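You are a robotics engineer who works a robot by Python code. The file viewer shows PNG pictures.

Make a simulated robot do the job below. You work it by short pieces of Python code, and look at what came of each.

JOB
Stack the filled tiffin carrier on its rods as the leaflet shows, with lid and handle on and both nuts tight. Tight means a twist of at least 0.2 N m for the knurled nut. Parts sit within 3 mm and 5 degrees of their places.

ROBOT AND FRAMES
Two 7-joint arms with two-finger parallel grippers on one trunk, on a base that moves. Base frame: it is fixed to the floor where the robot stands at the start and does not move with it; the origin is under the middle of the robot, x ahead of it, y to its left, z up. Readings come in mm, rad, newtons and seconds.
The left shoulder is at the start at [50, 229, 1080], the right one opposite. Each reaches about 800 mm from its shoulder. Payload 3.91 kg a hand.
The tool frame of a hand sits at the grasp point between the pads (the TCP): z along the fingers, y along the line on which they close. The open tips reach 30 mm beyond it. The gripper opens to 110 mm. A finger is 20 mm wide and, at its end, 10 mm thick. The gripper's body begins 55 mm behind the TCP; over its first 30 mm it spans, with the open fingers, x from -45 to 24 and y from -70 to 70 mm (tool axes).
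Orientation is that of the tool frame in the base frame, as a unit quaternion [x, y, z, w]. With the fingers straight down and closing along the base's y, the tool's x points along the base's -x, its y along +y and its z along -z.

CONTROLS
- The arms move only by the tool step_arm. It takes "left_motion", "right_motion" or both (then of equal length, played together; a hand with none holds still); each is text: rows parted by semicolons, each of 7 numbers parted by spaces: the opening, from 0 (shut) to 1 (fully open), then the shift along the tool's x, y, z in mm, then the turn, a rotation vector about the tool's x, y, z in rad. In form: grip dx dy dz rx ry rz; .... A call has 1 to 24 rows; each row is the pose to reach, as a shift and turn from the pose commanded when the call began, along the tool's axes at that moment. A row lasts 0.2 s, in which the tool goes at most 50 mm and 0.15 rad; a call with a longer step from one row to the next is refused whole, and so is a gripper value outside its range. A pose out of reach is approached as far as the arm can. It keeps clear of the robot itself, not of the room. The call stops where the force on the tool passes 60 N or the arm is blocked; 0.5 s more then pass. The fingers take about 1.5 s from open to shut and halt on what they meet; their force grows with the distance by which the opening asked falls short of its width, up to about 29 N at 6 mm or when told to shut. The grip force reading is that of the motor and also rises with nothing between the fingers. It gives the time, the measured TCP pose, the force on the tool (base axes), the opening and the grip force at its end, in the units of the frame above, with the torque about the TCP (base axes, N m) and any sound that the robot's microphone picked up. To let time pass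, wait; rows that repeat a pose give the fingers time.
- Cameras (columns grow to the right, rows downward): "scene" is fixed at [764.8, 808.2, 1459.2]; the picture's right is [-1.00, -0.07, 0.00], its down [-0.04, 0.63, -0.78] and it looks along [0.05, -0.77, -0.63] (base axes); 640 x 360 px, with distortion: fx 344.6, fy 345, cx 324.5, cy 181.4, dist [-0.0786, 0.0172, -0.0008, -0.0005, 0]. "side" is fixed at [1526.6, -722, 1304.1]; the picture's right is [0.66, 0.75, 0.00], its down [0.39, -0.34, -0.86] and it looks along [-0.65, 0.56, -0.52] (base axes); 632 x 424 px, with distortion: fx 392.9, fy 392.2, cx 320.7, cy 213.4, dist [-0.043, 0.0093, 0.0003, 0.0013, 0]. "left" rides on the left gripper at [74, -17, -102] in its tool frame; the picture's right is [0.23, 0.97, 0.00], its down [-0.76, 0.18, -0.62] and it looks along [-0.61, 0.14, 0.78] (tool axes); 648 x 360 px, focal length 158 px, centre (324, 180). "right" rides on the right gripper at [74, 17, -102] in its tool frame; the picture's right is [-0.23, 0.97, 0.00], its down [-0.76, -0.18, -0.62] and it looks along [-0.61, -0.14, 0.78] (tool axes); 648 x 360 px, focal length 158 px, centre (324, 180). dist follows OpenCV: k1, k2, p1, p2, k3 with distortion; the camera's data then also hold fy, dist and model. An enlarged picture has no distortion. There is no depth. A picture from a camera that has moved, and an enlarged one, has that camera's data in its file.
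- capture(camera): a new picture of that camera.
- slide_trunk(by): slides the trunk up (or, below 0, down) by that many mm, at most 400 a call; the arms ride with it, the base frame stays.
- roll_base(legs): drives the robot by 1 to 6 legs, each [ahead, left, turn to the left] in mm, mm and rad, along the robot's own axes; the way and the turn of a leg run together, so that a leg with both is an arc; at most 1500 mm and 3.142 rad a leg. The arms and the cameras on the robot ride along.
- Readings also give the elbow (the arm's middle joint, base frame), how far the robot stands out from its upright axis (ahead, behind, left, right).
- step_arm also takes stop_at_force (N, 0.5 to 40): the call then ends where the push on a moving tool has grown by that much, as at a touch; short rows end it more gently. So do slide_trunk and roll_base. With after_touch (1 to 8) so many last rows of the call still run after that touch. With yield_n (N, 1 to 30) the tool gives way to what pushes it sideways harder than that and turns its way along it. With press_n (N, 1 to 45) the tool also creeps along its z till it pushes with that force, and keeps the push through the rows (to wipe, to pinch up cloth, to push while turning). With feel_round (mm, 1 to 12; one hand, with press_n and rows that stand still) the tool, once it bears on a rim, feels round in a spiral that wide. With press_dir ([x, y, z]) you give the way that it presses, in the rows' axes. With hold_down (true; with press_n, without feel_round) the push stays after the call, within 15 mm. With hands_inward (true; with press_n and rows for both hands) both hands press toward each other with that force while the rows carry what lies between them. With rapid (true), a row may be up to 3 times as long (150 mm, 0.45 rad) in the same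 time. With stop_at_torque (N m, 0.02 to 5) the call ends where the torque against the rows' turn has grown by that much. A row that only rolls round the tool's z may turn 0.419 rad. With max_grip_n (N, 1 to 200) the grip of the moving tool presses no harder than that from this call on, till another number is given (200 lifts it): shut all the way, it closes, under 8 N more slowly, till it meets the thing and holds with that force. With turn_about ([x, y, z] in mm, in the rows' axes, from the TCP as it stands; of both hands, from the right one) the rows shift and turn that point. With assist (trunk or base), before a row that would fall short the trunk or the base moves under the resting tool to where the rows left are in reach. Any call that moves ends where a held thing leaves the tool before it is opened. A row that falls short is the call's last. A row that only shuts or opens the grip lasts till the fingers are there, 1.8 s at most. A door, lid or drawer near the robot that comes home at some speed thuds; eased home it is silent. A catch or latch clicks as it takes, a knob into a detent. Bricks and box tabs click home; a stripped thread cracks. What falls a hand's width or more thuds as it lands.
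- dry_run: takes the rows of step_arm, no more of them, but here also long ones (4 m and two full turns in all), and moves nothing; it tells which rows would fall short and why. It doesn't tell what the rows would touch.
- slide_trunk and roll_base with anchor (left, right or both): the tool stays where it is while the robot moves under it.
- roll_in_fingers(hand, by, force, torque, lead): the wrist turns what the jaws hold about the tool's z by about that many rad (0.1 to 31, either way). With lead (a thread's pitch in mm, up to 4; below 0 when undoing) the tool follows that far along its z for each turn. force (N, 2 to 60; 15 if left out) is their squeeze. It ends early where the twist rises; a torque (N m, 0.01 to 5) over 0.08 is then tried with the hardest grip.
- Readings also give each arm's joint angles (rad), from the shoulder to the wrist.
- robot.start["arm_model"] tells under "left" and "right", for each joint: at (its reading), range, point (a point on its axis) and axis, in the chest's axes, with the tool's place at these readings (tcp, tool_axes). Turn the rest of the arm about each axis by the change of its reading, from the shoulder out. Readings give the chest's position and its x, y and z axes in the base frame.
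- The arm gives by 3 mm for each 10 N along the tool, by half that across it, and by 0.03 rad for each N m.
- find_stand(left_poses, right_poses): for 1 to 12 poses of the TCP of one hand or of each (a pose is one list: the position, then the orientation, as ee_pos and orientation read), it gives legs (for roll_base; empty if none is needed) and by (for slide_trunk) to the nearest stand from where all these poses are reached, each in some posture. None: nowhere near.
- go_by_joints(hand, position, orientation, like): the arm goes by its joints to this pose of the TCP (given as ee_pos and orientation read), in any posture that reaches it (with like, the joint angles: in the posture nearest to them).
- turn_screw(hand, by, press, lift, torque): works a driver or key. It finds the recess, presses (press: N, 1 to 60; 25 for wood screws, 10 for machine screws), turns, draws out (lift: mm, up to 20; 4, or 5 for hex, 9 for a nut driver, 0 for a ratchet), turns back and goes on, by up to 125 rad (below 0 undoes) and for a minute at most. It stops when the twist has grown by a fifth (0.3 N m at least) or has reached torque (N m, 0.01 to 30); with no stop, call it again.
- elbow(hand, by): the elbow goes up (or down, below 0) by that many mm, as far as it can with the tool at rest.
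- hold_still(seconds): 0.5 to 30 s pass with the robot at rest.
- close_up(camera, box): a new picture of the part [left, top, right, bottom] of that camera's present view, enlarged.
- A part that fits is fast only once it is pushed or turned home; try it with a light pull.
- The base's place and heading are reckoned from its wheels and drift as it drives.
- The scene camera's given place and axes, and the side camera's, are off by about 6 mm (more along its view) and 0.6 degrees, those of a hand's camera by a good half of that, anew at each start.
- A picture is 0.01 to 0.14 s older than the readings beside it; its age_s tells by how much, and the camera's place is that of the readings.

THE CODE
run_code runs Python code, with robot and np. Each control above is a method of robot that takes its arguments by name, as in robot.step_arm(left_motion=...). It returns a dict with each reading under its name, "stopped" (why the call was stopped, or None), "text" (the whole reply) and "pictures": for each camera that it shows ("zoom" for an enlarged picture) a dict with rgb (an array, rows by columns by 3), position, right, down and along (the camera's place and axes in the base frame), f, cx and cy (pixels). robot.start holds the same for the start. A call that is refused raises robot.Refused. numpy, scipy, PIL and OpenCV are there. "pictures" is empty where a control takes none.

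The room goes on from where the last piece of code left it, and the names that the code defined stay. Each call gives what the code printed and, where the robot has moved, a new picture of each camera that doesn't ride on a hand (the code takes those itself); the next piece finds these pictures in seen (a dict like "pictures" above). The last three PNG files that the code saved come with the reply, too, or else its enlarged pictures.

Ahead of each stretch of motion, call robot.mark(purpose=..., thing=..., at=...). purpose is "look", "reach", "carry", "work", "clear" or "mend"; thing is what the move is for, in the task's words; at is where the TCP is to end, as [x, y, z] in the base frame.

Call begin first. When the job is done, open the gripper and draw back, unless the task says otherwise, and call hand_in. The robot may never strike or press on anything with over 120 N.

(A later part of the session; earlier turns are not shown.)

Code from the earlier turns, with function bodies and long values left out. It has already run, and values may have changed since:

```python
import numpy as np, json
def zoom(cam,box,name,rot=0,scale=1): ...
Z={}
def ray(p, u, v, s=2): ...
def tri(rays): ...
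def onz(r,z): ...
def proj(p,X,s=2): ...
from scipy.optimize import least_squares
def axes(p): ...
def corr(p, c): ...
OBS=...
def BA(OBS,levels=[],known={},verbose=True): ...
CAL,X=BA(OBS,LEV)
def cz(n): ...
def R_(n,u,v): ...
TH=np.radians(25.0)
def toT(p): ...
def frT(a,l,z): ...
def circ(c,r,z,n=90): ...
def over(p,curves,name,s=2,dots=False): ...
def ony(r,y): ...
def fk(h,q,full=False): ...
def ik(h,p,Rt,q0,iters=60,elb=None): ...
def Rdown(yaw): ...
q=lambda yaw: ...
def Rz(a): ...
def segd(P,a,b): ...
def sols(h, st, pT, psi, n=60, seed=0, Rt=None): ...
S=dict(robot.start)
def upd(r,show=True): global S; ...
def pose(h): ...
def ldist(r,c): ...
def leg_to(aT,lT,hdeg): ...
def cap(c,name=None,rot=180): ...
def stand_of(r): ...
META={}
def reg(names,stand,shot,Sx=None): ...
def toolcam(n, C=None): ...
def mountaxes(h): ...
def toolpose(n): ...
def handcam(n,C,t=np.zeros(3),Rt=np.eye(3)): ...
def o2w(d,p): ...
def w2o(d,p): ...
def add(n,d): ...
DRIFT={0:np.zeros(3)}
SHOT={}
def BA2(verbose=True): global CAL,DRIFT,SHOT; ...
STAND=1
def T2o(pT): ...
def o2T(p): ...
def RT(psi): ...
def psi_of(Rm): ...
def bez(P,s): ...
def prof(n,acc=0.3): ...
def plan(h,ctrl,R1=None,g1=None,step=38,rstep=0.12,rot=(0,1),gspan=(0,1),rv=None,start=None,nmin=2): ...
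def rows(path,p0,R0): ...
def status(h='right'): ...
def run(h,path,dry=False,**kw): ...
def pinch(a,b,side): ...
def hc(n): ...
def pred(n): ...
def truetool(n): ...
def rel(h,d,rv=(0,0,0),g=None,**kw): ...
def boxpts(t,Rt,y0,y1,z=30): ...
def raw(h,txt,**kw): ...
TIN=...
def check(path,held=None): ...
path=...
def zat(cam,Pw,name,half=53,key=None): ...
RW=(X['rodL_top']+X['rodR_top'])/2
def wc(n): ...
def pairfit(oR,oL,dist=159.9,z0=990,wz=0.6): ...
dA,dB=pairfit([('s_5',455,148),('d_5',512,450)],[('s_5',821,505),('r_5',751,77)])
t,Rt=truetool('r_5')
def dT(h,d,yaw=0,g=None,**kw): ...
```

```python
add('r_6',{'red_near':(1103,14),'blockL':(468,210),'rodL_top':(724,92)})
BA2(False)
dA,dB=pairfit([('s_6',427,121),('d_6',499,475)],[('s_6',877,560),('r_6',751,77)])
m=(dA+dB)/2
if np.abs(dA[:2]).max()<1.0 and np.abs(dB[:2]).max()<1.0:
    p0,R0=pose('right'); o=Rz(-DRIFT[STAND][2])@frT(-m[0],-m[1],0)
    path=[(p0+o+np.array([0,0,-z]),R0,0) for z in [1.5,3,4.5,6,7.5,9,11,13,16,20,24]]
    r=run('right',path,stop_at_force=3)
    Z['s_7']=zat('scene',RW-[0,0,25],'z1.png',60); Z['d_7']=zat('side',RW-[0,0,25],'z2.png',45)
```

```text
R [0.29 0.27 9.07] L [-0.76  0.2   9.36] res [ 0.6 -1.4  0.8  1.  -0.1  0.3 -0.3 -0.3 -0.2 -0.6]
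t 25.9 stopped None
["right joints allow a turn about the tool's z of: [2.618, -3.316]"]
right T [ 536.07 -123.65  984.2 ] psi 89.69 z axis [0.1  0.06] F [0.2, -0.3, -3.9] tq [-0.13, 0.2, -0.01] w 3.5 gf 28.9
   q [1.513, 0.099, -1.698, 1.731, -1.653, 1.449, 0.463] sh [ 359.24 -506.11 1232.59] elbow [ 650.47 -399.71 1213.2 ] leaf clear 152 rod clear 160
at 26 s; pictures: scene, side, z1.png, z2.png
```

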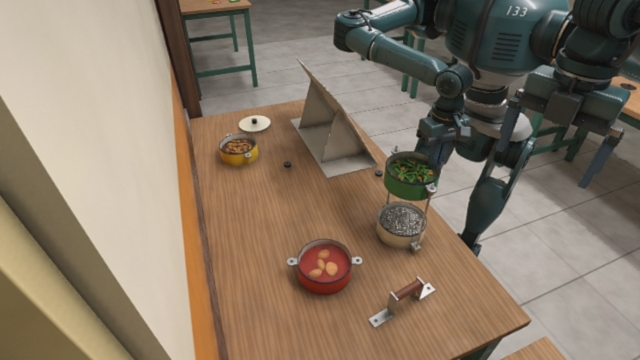

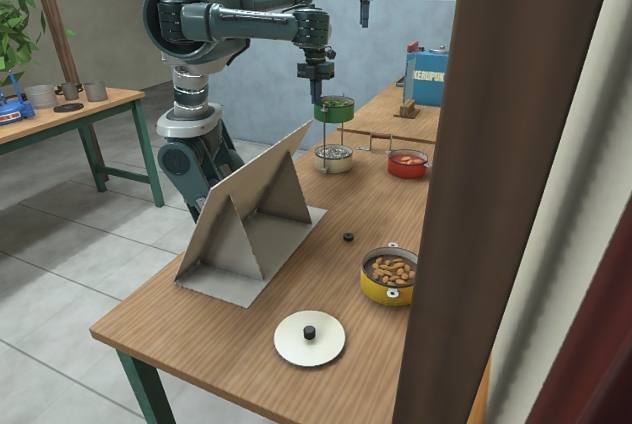

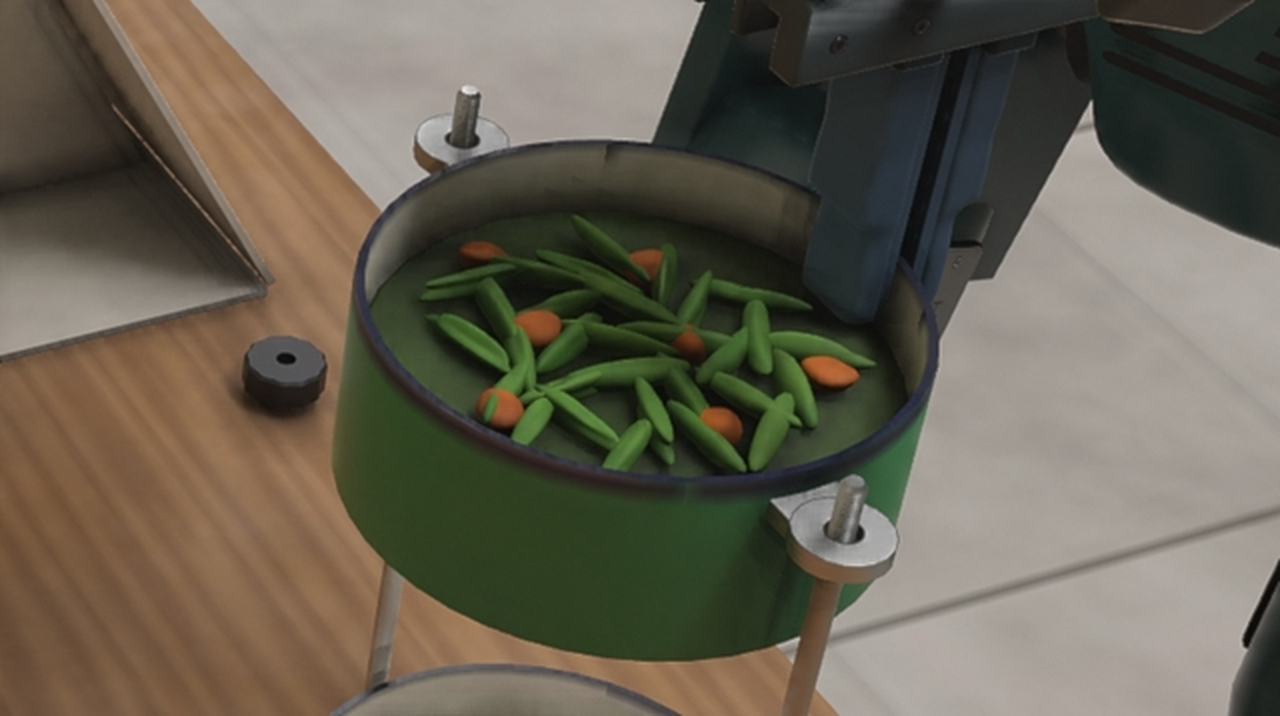

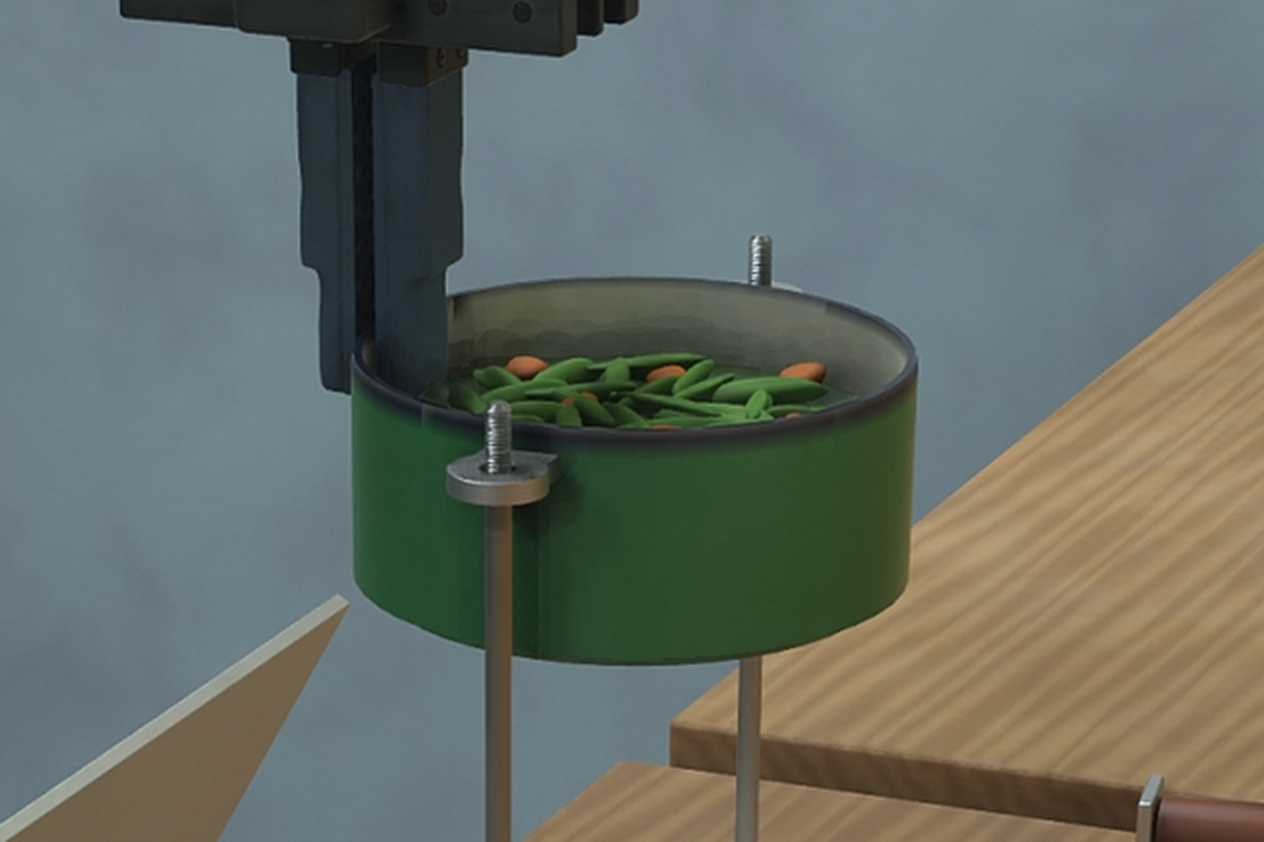

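```python
def fitz(pts,c,r):
    f=lambda z:[np.linalg.norm(onz(R_(n,u,v),z[0])[:2]-c[:2])-r for n,u,v in pts]
    s=least_squares(f,[790.]); return s.x[0],np.round(s.fun,1)
print('base rim',fitz([('d_base',325,499),('d_base',325,625),('s_base',575,363),('s_base',610,553),('s_7',500,663)],RW,65.3))
cg=(X['green_near']+X['green_far'])/2
print('green rim',fitz([('s_3',575,253),('s_3',530,526),('d_g',800,136),('d_g',870,391)],cg,65.3))
print('green bottom',fitz([('s_3',550,649),('d_g',850,562),('d_3',745,762)],cg,65.3))
```

```text
base rim (np.float64(793.1753833099461), array([ 3.1,  3.2, -0.1,  1.3,  0.6]))
green rim (np.float64(792.1555179913422), array([-0.1, -0.7,  1.9,  2.5]))
green bottom (np.float64(740.7366480405716), array([-0.3,  0.2,  0. ]))
at 26 s; pictures: none, as the robot has not moved
```

```python
r=run('right',dT('right',(0.2,-0.1,-110),0,step=14))
p0,R0=pose('right')
path=[(p0+np.array([0,0,-z]),R0,0) for z in np.arange(1.5,18.1,1.5)]
r=run('right',path,stop_at_force=3)
Z['s_8']=zat('scene',RW-[0,0,150],'z1.png',60); Z['d_8']=zat('side',RW-[0,0,150],'z2.png',45)
```

```text
t 28.3 stopped None
["right joints allow a turn about the tool's z of: [3.142, -3.316]"]
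right T [ 537.07 -124.11  874.4 ] psi 89.59 z axis [0.1  0.06] F [-0.6, -0.3, -2.9] tq [-0.06, 0.22, 0.0] w 3.5 gf 29.3
   q [1.33, 0.059, -1.855, 1.597, -1.833, 1.286, 0.433] sh [ 359.33 -506.16 1232.58] elbow [ 636.95 -394.16 1153.  ] leaf clear 95 rod clear 66
t 30.7 stopped stopped in row 10 (right hand): the force on the tool changed by as much as was asked; the commanded pose now lies on the row's line, as far along as the tool got
["right joints allow a turn about the tool's z of: [3.142, -3.316]", "stopped in row 10 (right hand): the force on the tool changed by as much as was asked; the commanded pose now lies on the row's line, as far along as the tool got"]
right T [ 537.1  -123.57  861.9 ] psi 89.59 z axis [0.25 0.02] F [-0.6, -0.8, -2.5] tq [-0.12, 0.15, -0.02] w 3.5 gf 29.1
   q [1.309, 0.052, -1.871, 1.573, -1.852, 1.271, 0.428] sh [ 359.2  -506.2  1232.49] elbow [ 636.88 -393.36 1145.1 ] leaf clear 88 rod clear 56
at 31 s; pictures: scene, side, z1.png, z2.png
```

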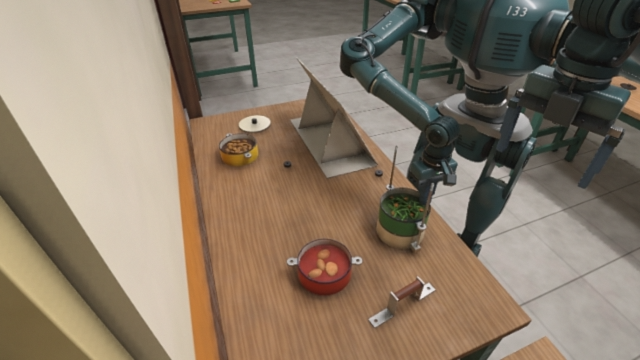

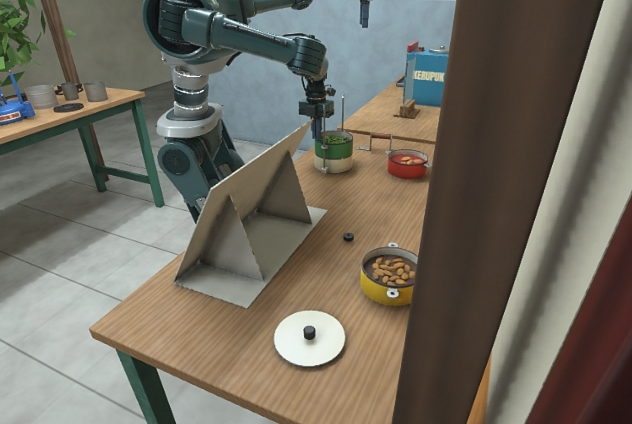

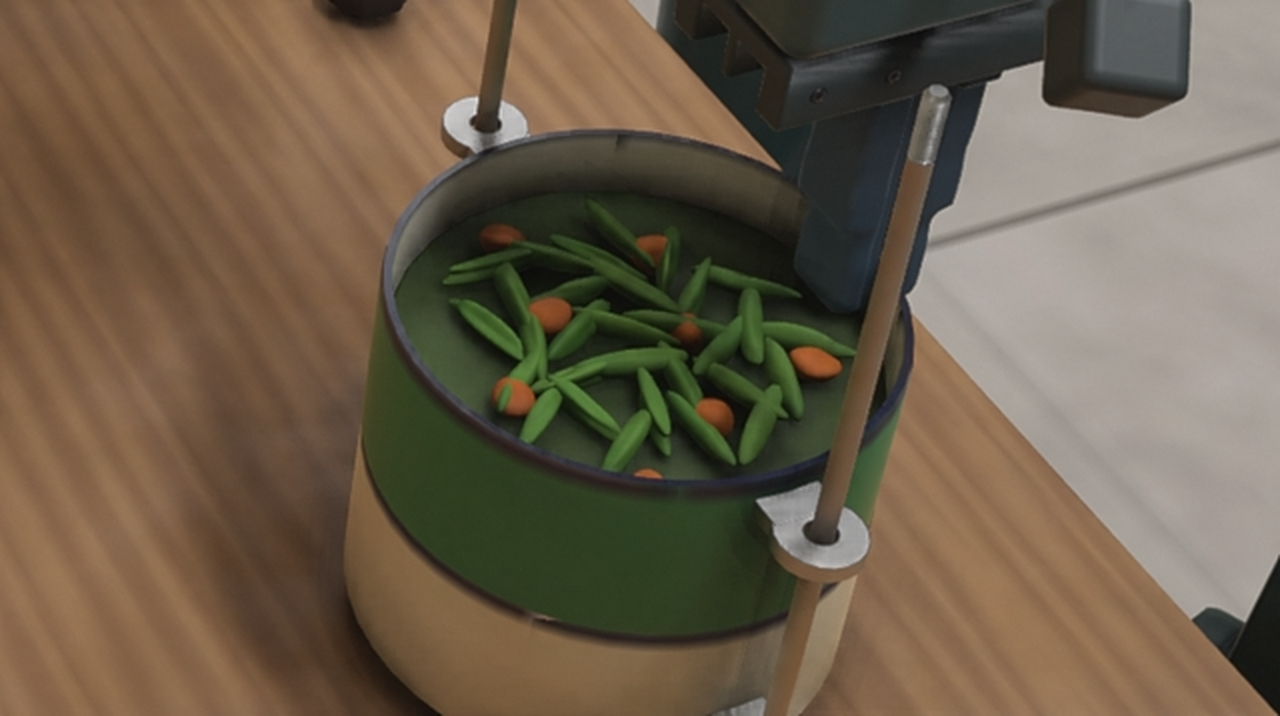

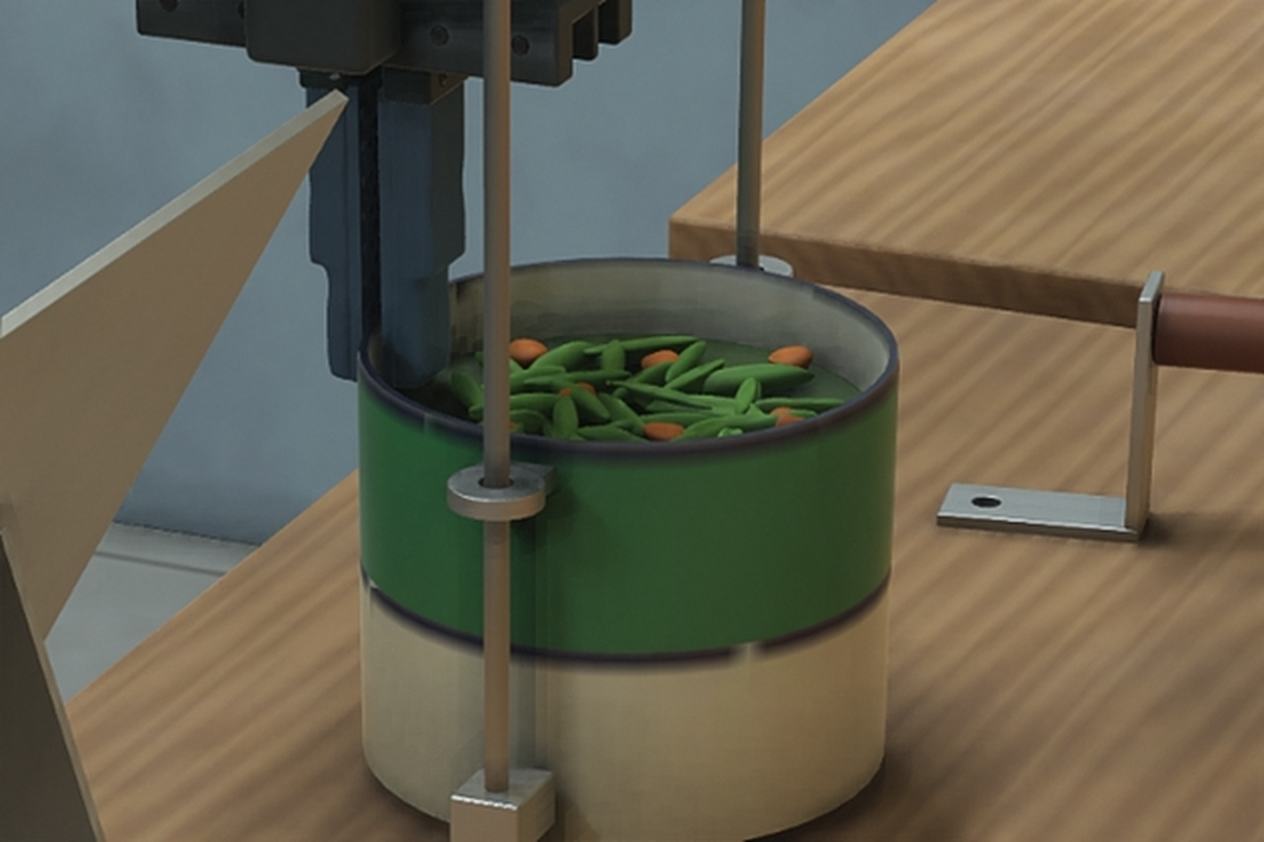

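```python
PY,psiY=pinch('yel_r','yel_l',-90); print(PY,psiY)
def carry_frame(stT,pT,psi):
    # pose to take now so that, after driving to stand stT, the hand is at pT, psi
    x,y,h=S['robot x, y, heading']; c0=np.array([x,y,0.])
    c1=T2o((stT[0],stT[1],0)); h1=TH+np.radians(stT[2])-DRIFT[STAND][2]
    return c0+Rz(h-h1)@(T2o(pT)-c1), Rz(h-h1)@RT(psi)
stY=(214,-425,38)
pe,Re=carry_frame(stY,(PY[0],PY[1],1075),psiY); print(o2T(pe),psi_of(Re))
robot.mark(purpose='clear',thing='green tin',at=list(T2o((537,-124,1040))))
r=raw('right','0.17 0 0 0 0 0 0')
pT=o2T(pose('right')[0])
path=plan('right',[T2o((pT[0],pT[1],1000)),T2o((pT[0],pT[1],1120)),T2o((pT[0]+40,-200,1140)),T2o((760,-450,1120)),pe],Re,0.17,step=48,rot=(0.25,1))
check(path); run('right',path,dry=True)
```

```text
[ 891.11 -671.86  787.18] 104.53763336903232
[ 811.1  -735.22 1075.  ] 88.52883210456382
t 31.3 stopped None
["right joints allow a turn about the tool's z of: [3.142, -3.316]"]
right T [ 537.46 -123.51  862.1 ] psi 89.59 z axis [-0.18  0.29] F [0.0, 0.4, 0.0] tq [0.03, -0.02, 0.01] w 18.7 gf 0.1
   q [1.307, 0.058, -1.868, 1.571, -1.847, 1.265, 0.419] sh [ 359.11 -506.16 1232.6 ] elbow [ 635.72 -396.35 1147.1 ] leaf clear 89 rod clear 56
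[[ 537 -124  869  257   32]
 [ 537 -124  885  259   32]
 [ 538 -124  911  262   42]
 [ 538 -125  945  267   60]
 [ 541 -129  986  270   80]
 [ 548 -141 1028  268   71]
 [ 562 -165 1066  259   72]
 [ 582 -199 1090  229   86]
 [ 605 -238 1104  192  103]
 [ 628 -279 1111  155  125]
 [ 651 -320 1114  122  156]
 [ 673 -362 1115   96  192]
 [ 694 -404 1113   83  232]
 [ 714 -446 1111   86  273]
 [ 733 -489 1107   93  316]
 [ 751 -533 1103  101  354]
 [ 768 -577 1097  110  388]
 [ 782 -619 1092  119  422]
 [ 793 -657 1087  126  454]
 [ 801 -689 1082  132  481]
 [ 807 -714 1078  136  502]
 [ 810 -730 1076  138  516]
 [ 811 -735 1075  139  521]]
23 rows; every row is in reach
at 31 s; pictures: scene, side
```

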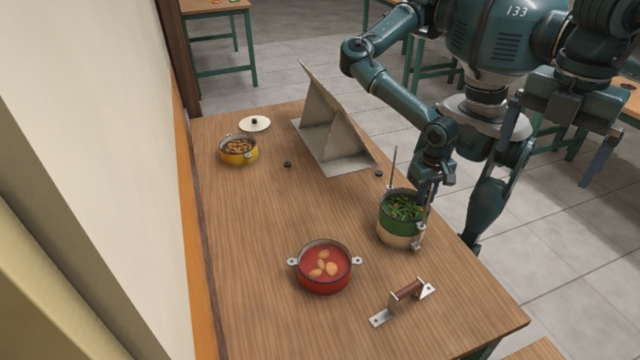

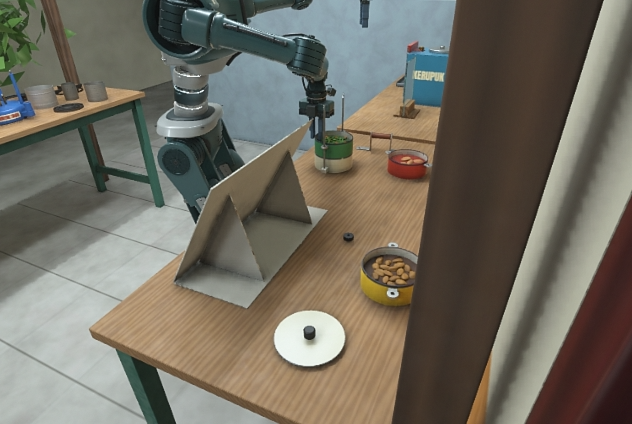

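```python
robot.mark(purpose='reach',thing='yellow tin',at=list(T2o((PY[0],PY[1],811))))
r=run('right',path)
def leg_to(aT,lT,hdeg):
    x,y,h=S['robot x, y, heading']
    tgt=T2o((aT,lT,0)); dth=TH+np.radians(hdeg)-DRIFT[STAND][2]-h
    d=Rz(-h)@(tgt-np.array([x,y,0]))
    k=1 if abs(dth)<1e-6 else (dth/2)/np.sin(dth/2)
    v=Rz(-dth/2)@d*k
    return [float(v[0]),float(v[1]),float(dth)]
def drive(stT):
    global STAND
    L=leg_to(*stT); print(L)
    r=upd(robot.roll_base(legs=[L]))
    DRIFT[STAND+1]=DRIFT[STAND].copy(); STAND+=1
    x,y,h=S['robot x, y, heading']; print('base',o2T([x,y,0]),np.degrees(h-TH+DRIFT[STAND][2]),S['stands out']); status('right'); status('left'); return r
if not r['stopped']:
    r=drive(stY)
    Z['r_9']=cap('right','z1.png',0); reg(['r_9'],STAND,'r9'); pred('r_9')
```

```text
t 36.4 stopped None
["right joints allow a turn about the tool's z of: [4.189, -1.571]"]
right T [ 811.91 -735.09 1076.3 ] psi 88.61 z axis [0.29 0.18] F [-0.5, -0.1, -0.6] tq [0.0, 0.0, 0.01] w 18.7 gf 0.0
   q [1.515, 1.497, -1.405, 1.316, -1.6, 1.672, -1.346] sh [ 359.39 -506.51 1233.9 ] elbow [ 514.53 -776.77 1232.2 ] leaf clear 194 rod clear 568
[-69.52485253949092, -91.70296324599931, 0.27940629136240724]
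t 41.0 stopped stopped in leg 1: the robot was blocked (the scanner: something stands in the base's way); the commanded pose is now the measured one
base [ 215.87 -399.      0.  ] 33.507650417661026 [569.0, 295.0, 501.0, 658.0]
right T [ 869.45 -694.82 1076.4 ] psi 99.92 z axis [0.27 0.21] F [-1.2, -0.5, 0.1] tq [-0.02, 0.0, 0.03] w 18.7 gf 0.0
   q [1.515, 1.497, -1.405, 1.318, -1.602, 1.672, -1.344] sh [ 380.41 -558.59 1233.4 ] elbow [ 587.17 -793.05 1238.2 ] leaf clear 188 rod clear 568
left T [ 486.26  139.94 1198.2 ] psi -146.49 z axis [0. 0.] F [0.1, -0.1, -0.1] tq [-0.02, -0.05, -0.02] w 110.0 gf 0.0
   q [1.663, 0.771, -1.206, 1.353, 1.543, -2.004, 0.588] sh [ 128.06 -176.39 1233.4 ] elbow [ 215.43  120.63 1263.4 ] leaf clear 568 rod clear 408
r_9 {'yel_l': (716.2, 46.6), 'yel_r': (740.3, 226.9), 'knob': (646.3, 313.8), 'Lf_br': (550.1, 300.5), 'Lf_tr': (431.7, 440.2)}
at 41 s; pictures: scene, side, z1.png
```

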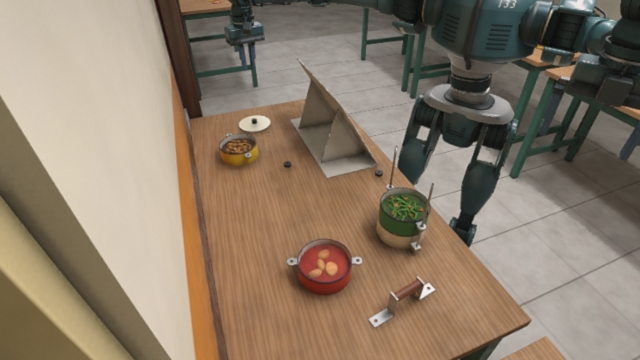

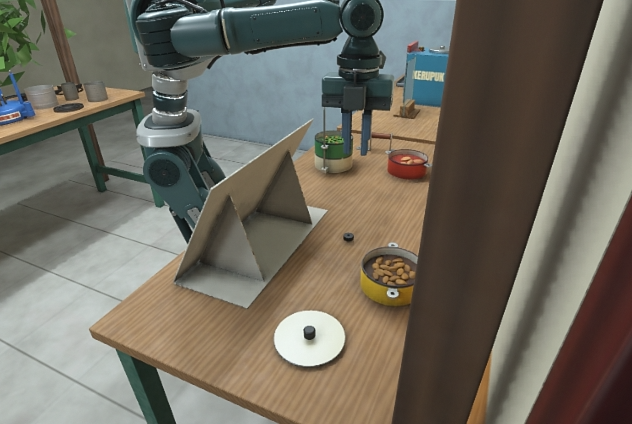

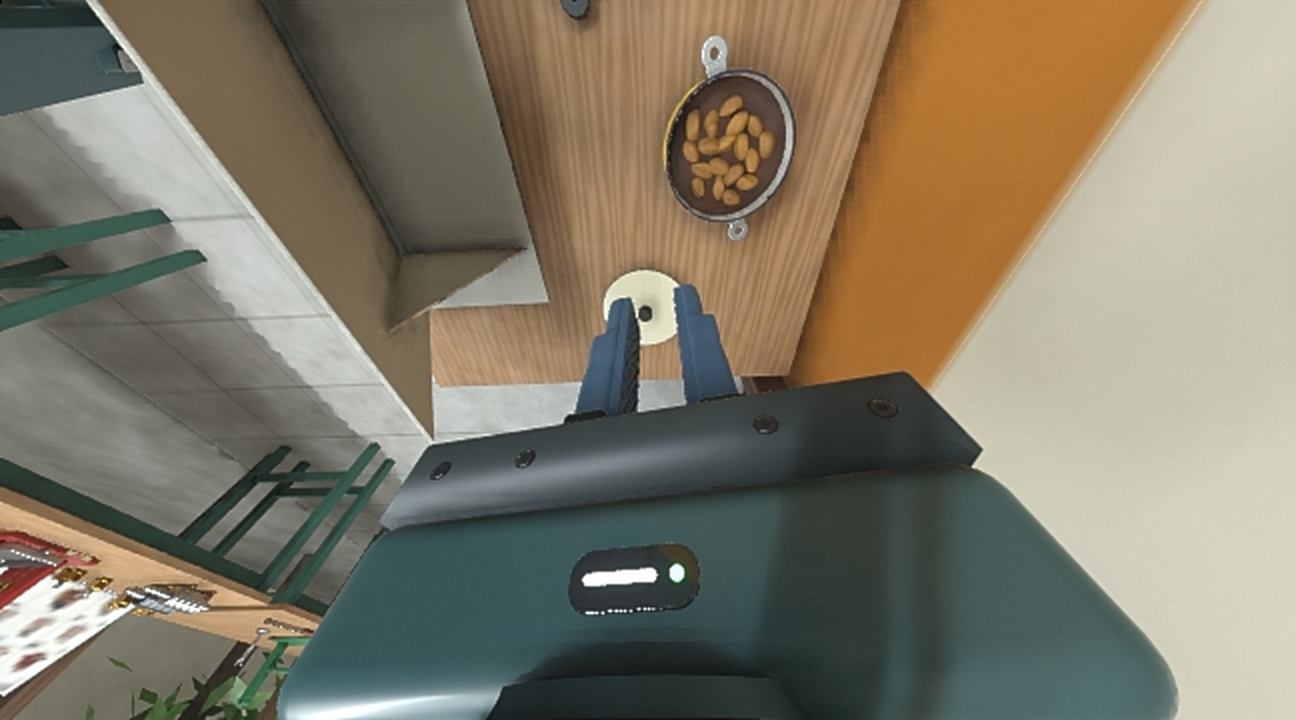

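```python
add('r_9',{'yel_l':(714,52),'yel_r':(737,230),'knob':(645,315),'Lf_br':(549,302),'nut2':(575,1)})
OBS['nut2'].pop()
BA2(False); print(DRIFT)
PY,psiY=pinch('yel_r','yel_l',-90); print(PY,psiY)
path=plan('right',[T2o((PY[0],PY[1],990)),T2o((PY[0],PY[1],890))],RT(psiY),0.17,step=36)
run('right',path,dry=True)
r=run('right',path)
Z['r_10']=zoom('right',[215,0,495,180],'z1.png',scale=2); reg(['r_10'],STAND,'r10'); pred('r_10')
```

```text
{0: array([0., 0., 0.]), 1: array([-0.97,  0.46,  0.01]), 2: array([-1.46,  2.72,  0.01])}
[ 891.05 -671.83  787.17] 104.51357117113609
7 rows; every row is in reach
t 42.8 stopped None
["right joints allow a turn about the tool's z of: [4.363, -1.396]"]
right T [ 891.16 -671.62  888.9 ] psi 104.60 z axis [ 0.07 -0.09] F [0.5, -0.4, -0.8] tq [0.01, 0.02, -0.02] w 18.7 gf 0.0
   q [1.145, 1.299, -1.541, 1.087, -1.494, 1.18, -1.464] sh [ 382.22 -557.01 1233.39] elbow [ 624.55 -748.03 1192.6 ] leaf clear 108 rod clear 500
r_10 {'yel_l': (727.1, 125.2), 'yel_r': (740.1, 673.1)}
at 43 s; pictures: scene, side, z1.png
```

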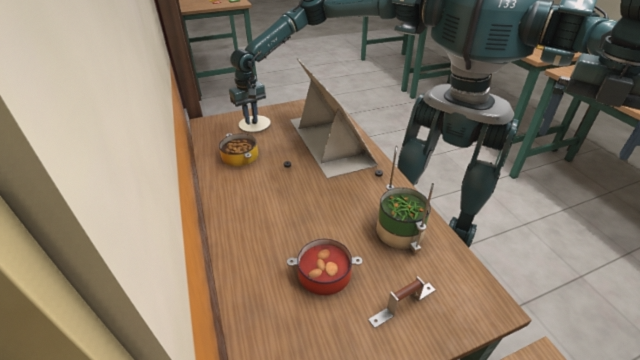

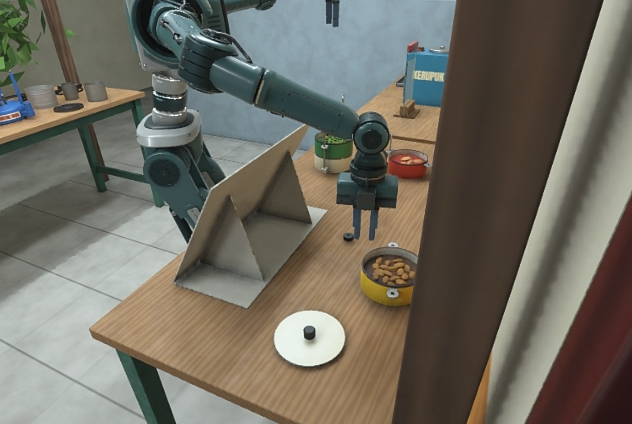

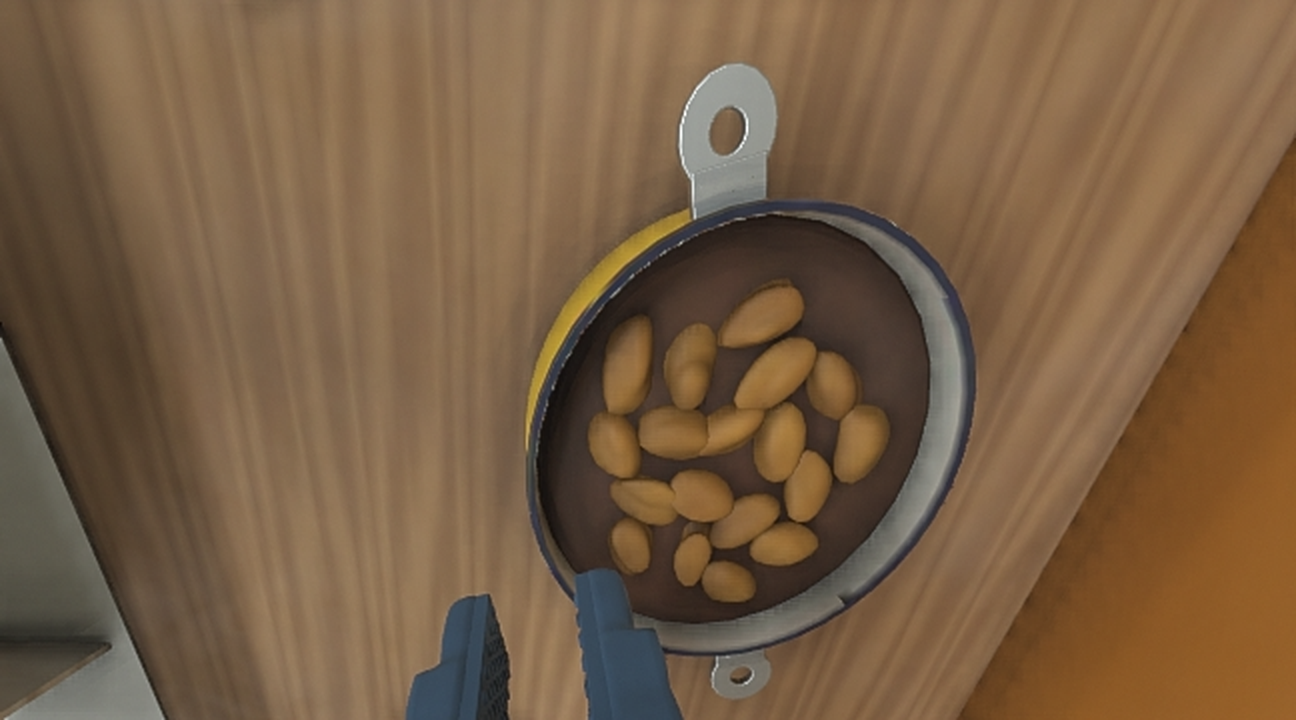

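```python
add('r_10',{'yel_l':(729,130),'yel_r':(741,675)})
BA2(False)
def pinch_rel(n,a,b,zl=22.9):
    t,Rt=truetool(n); A,B=Rt.T@(X[a]-t),Rt.T@(X[b]-t); print(A,B)
    c=(A+B)/2; yaw=np.arctan2(A[1]-B[1],A[0]-B[0])
    return [c[0]+64*np.sin(yaw),c[1]-63.9,c[2]-zl],[0,0,yaw]
d,rv=pinch_rel('r_10','yel_l','yel_r'); print(d,rv)
r=run('right',rel('right',d,rv,step=22))
Z['r_11']=zoom('right',[230,0,560,215],'z1.png',scale=2); reg(['r_11'],STAND,'r11')
```

```text
[ 79.03  63.74 101.74] [-80.94  63.49 102.28]
[np.float64(-0.856183730219438), np.float64(-0.2844074782332413), np.float64(79.11029317100616)] [0, 0, np.float64(0.0015648234557716439)]
t 44.2 stopped None
["right joints allow a turn about the tool's z of: [4.538, -1.396]"]
right T [ 890.88 -671.24  811.  ] psi 104.64 z axis [ 0.07 -0.09] F [0.2, -0.4, -0.4] tq [-0.03, -0.01, -0.01] w 18.7 gf 0.0
   q [1.012, 1.148, -1.604, 0.873, -1.381, 1.011, -1.564] sh [ 381.72 -556.82 1233.6 ] elbow [ 639.39 -717.35 1156.3 ] leaf clear 66 rod clear 476
at 44 s; pictures: scene, side, z1.png
```

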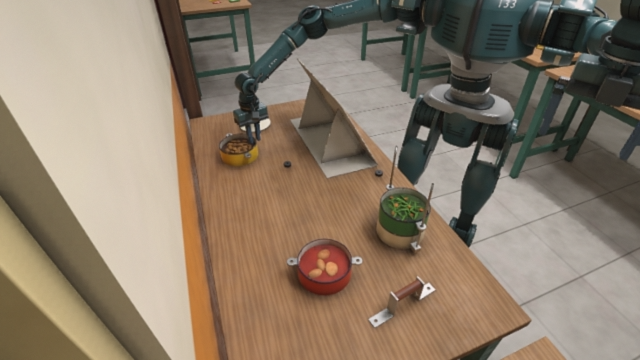

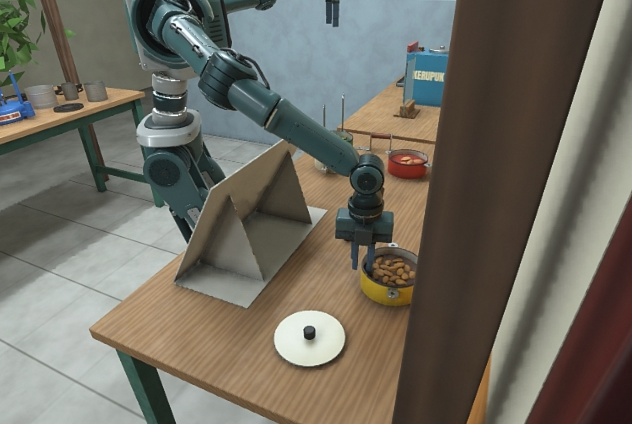

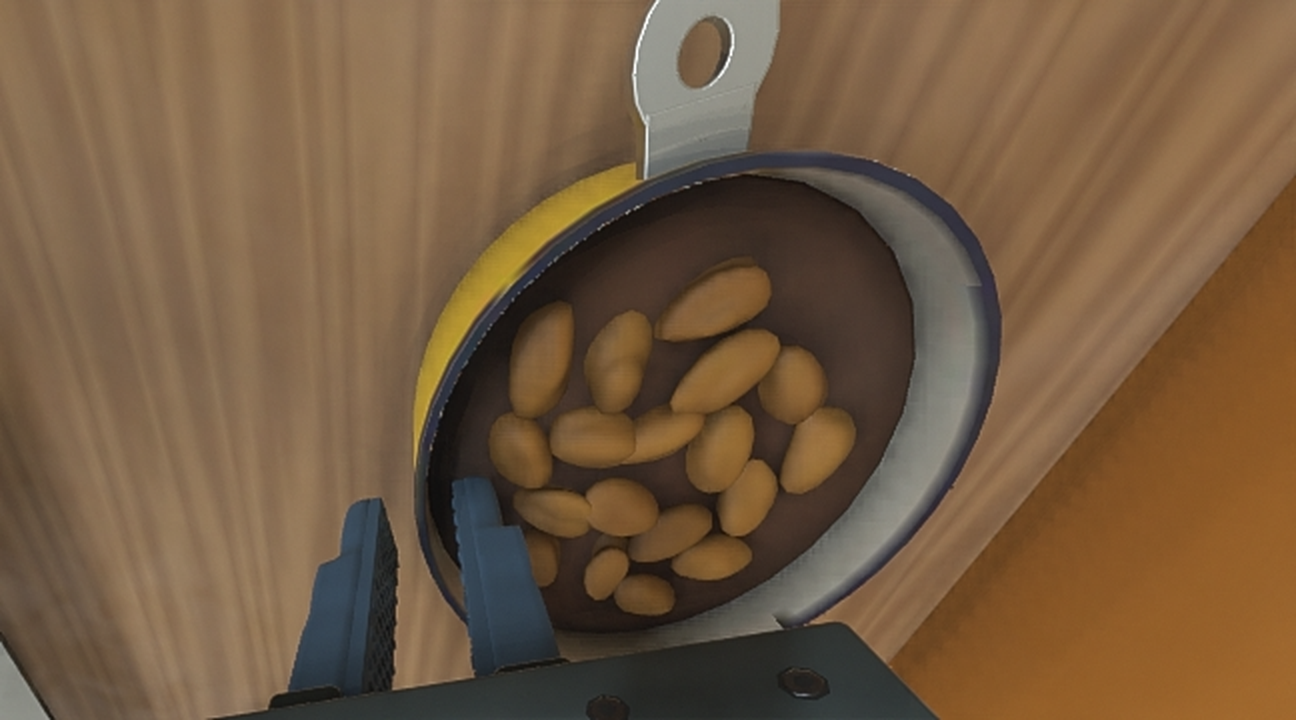

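```python
r=raw('right','0 0 0 0 0 0 0')
robot.mark(purpose='carry',thing='yellow tin',at=list(T2o((538,-124,913))))
r=raw('right','0 0 0 -2 0 0 0; 0 0 0 -7 0 0 0; 0 0 0 -13 0 0 0; 0 0 0 -18 0 0 0; 0 0 0 -20 0 0 0')
Z['r_12']=zoom('right',[230,0,560,215],'z1.png',scale=2); reg(['r_12'],STAND,'r12')
RC=toT((X['rodL_top']+X['rodR_top'])/2); dR=toT(X['rodL_top']-X['rodR_top']); psiR=np.degrees(np.arctan2(dR[1],dR[0])); print(RC,psiR)
tg=(RC[0]-63.9,RC[1]+0.2)
path=plan('right',[T2o((895,-660,1000)),T2o((900,-330,1090)),T2o((640,-140,1150)),T2o((tg[0],tg[1],1140)),T2o((tg[0],tg[1],1110)),T2o((tg[0],tg[1],1012))],RT(psiR-0.2),step=47,rot=(0.05,0.8))
check(path,TIN); run('right',path,dry=True)
```

```text
t 45.0 stopped None
["right joints allow a turn about the tool's z of: [4.538, -1.396]"]
right T [ 890.86 -672.01  811.  ] psi 104.64 z axis [ 0.15 -0.18] F [-1.1, -0.5, -0.2] tq [0.01, 0.0, 0.06] w 3.7 gf 29.1
   q [1.012, 1.15, -1.602, 0.873, -1.381, 1.011, -1.567] sh [ 381.72 -556.82 1233.5 ] elbow [ 639.39 -717.35 1156.3 ] leaf clear 66 rod clear 476
t 46.5 stopped None
["right joints allow a turn about the tool's z of: [4.538, -1.396]"]
right T [ 890.58 -671.66  829.9 ] psi 104.54 z axis [-0.09 -0.07] F [0.0, 0.3, -2.6] tq [-0.13, 0.17, 0.01] w 3.7 gf 28.9
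   q [1.052, 1.196, -1.599, 0.941, -1.412, 1.049, -1.531] sh [ 382.08 -556.99 1233.39] elbow [ 632.39 -728.89 1168.4 ] leaf clear 77 rod clear 484
[ 602.1  -124.08  975.21] 89.88708687292261
[[ 891 -671  836  162  459  284  499  764]
 [ 891 -668  851  158  457  277  497  779]
 [ 891 -659  874  154  450  266  491  802]
 [ 891 -643  901  152  437  252  478  829]
 [ 888 -617  929  150  417  237  459  857]
 [ 882 -585  956  144  394  223  435  884]
 [ 873 -548  981  139  369  209  405  909]
 [ 862 -510 1003  136  344  195  372  931]
 [ 847 -472 1023  133  320  180  337  951]
 [ 830 -433 1041  132  291  163  300  969]
 [ 811 -395 1057  135  261  146  263  985]
 [ 789 -358 1071  128  234  134  227  999]
 [ 764 -321 1084  133  199  129  191 1012]
 [ 738 -286 1095  151  168  130  157 1023]
 [ 709 -252 1105  176  141  139  126 1033]
 [ 678 -220 1112  206  124  155  100 1040]
 [ 644 -189 1117  237  116  175   82 1045]
 [ 608 -162 1118  266  117  198   73 1046]
 [ 573 -140 1110  292  119  218   64 1038]
 [ 547 -127 1086  305  113  227   41 1014]
 [ 540 -124 1056  296   99  226   18  984]
 [ 538 -124 1032  288   90  223   15  960]
 [ 538 -124 1017  284   87  221   15  945]
 [ 538 -124 1012  282   86  221   10  940]]
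24 rows; every row is in reach
at 46 s; pictures: scene, side, z1.png
```

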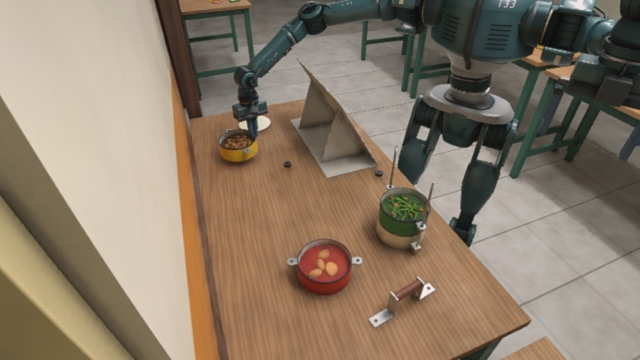

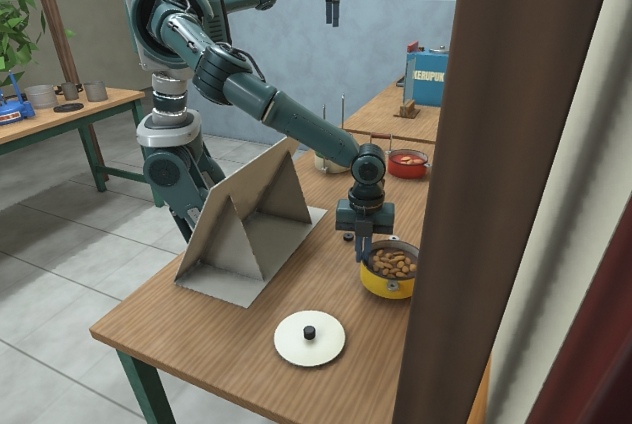

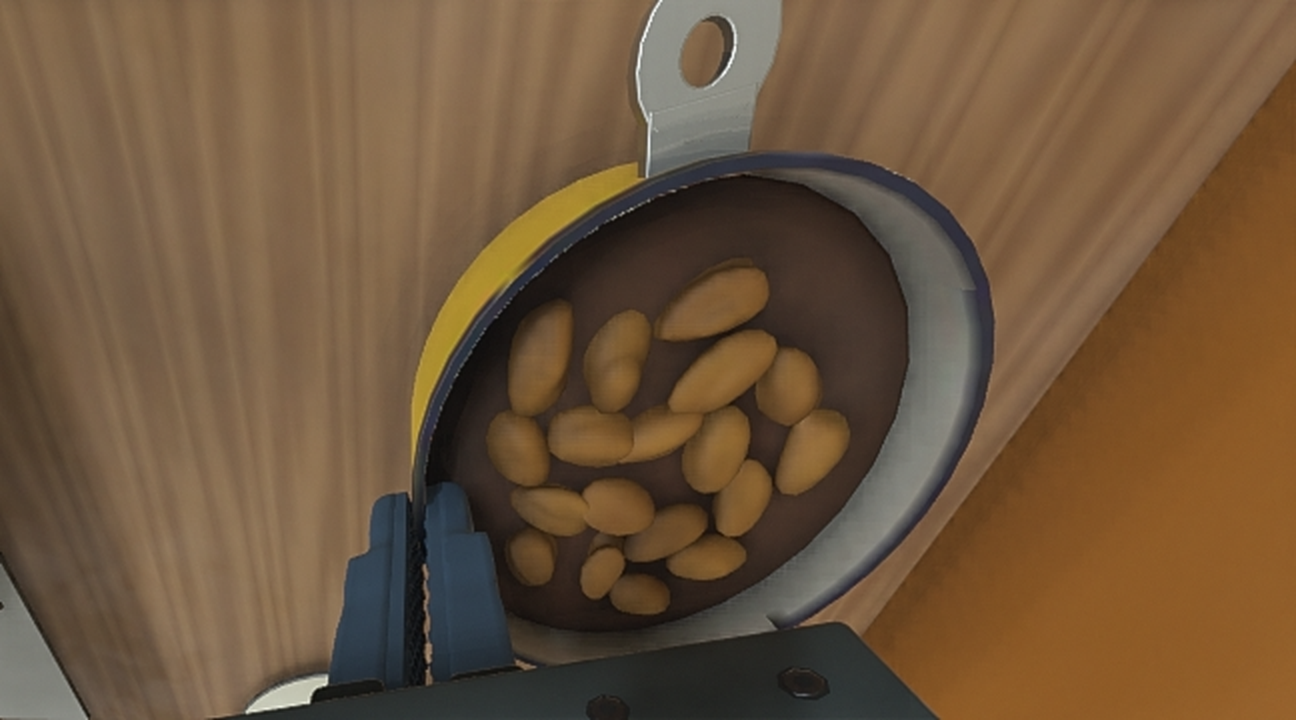

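```python
r=run('right',path)
Z['s_13']=zat('scene',RW,'z1.png',53); Z['d_13']=zat('side',RW,'z2.png',45)
Z['r_13']=zoom('right',[260,0,520,145],'z3.png',scale=2); reg(['r_13'],STAND,'r13')
pred('s_13');pred('d_13');pred('r_13')
```

```text
t 51.5 stopped None
["right joints allow a turn about the tool's z of: [2.618, -3.316]"]
right T [ 538.82 -124.45 1011.2 ] psi 89.90 z axis [0.07 0.32] F [0.1, -0.3, -3.6] tq [-0.1, 0.24, -0.04] w 3.7 gf 28.7
   q [1.491, 0.133, -1.58, 1.569, -1.651, 1.548, 0.456] sh [ 383.22 -557.39 1233.88] elbow [ 650.67 -405.05 1210.4 ] leaf clear 149 rod clear 179
s_13 {'rodR_top': (422.6, 154.1), 'rodL_top': (862.6, 599.7), 'nut1': (213.9, 459.7)}
d_13 {'rodR_top': (498.2, 517.5), 'rodL_top': (759.6, 348.0), 'Lf_tl': (344.3, 712.6)}
r_13 {'rodL_top': (699.9, 88.6), 'red_near': (1091.7, 10.9), 'blockL': (464.0, 207.9)}
at 52 s; pictures: scene, side, z1.png, z2.png, z3.png
```

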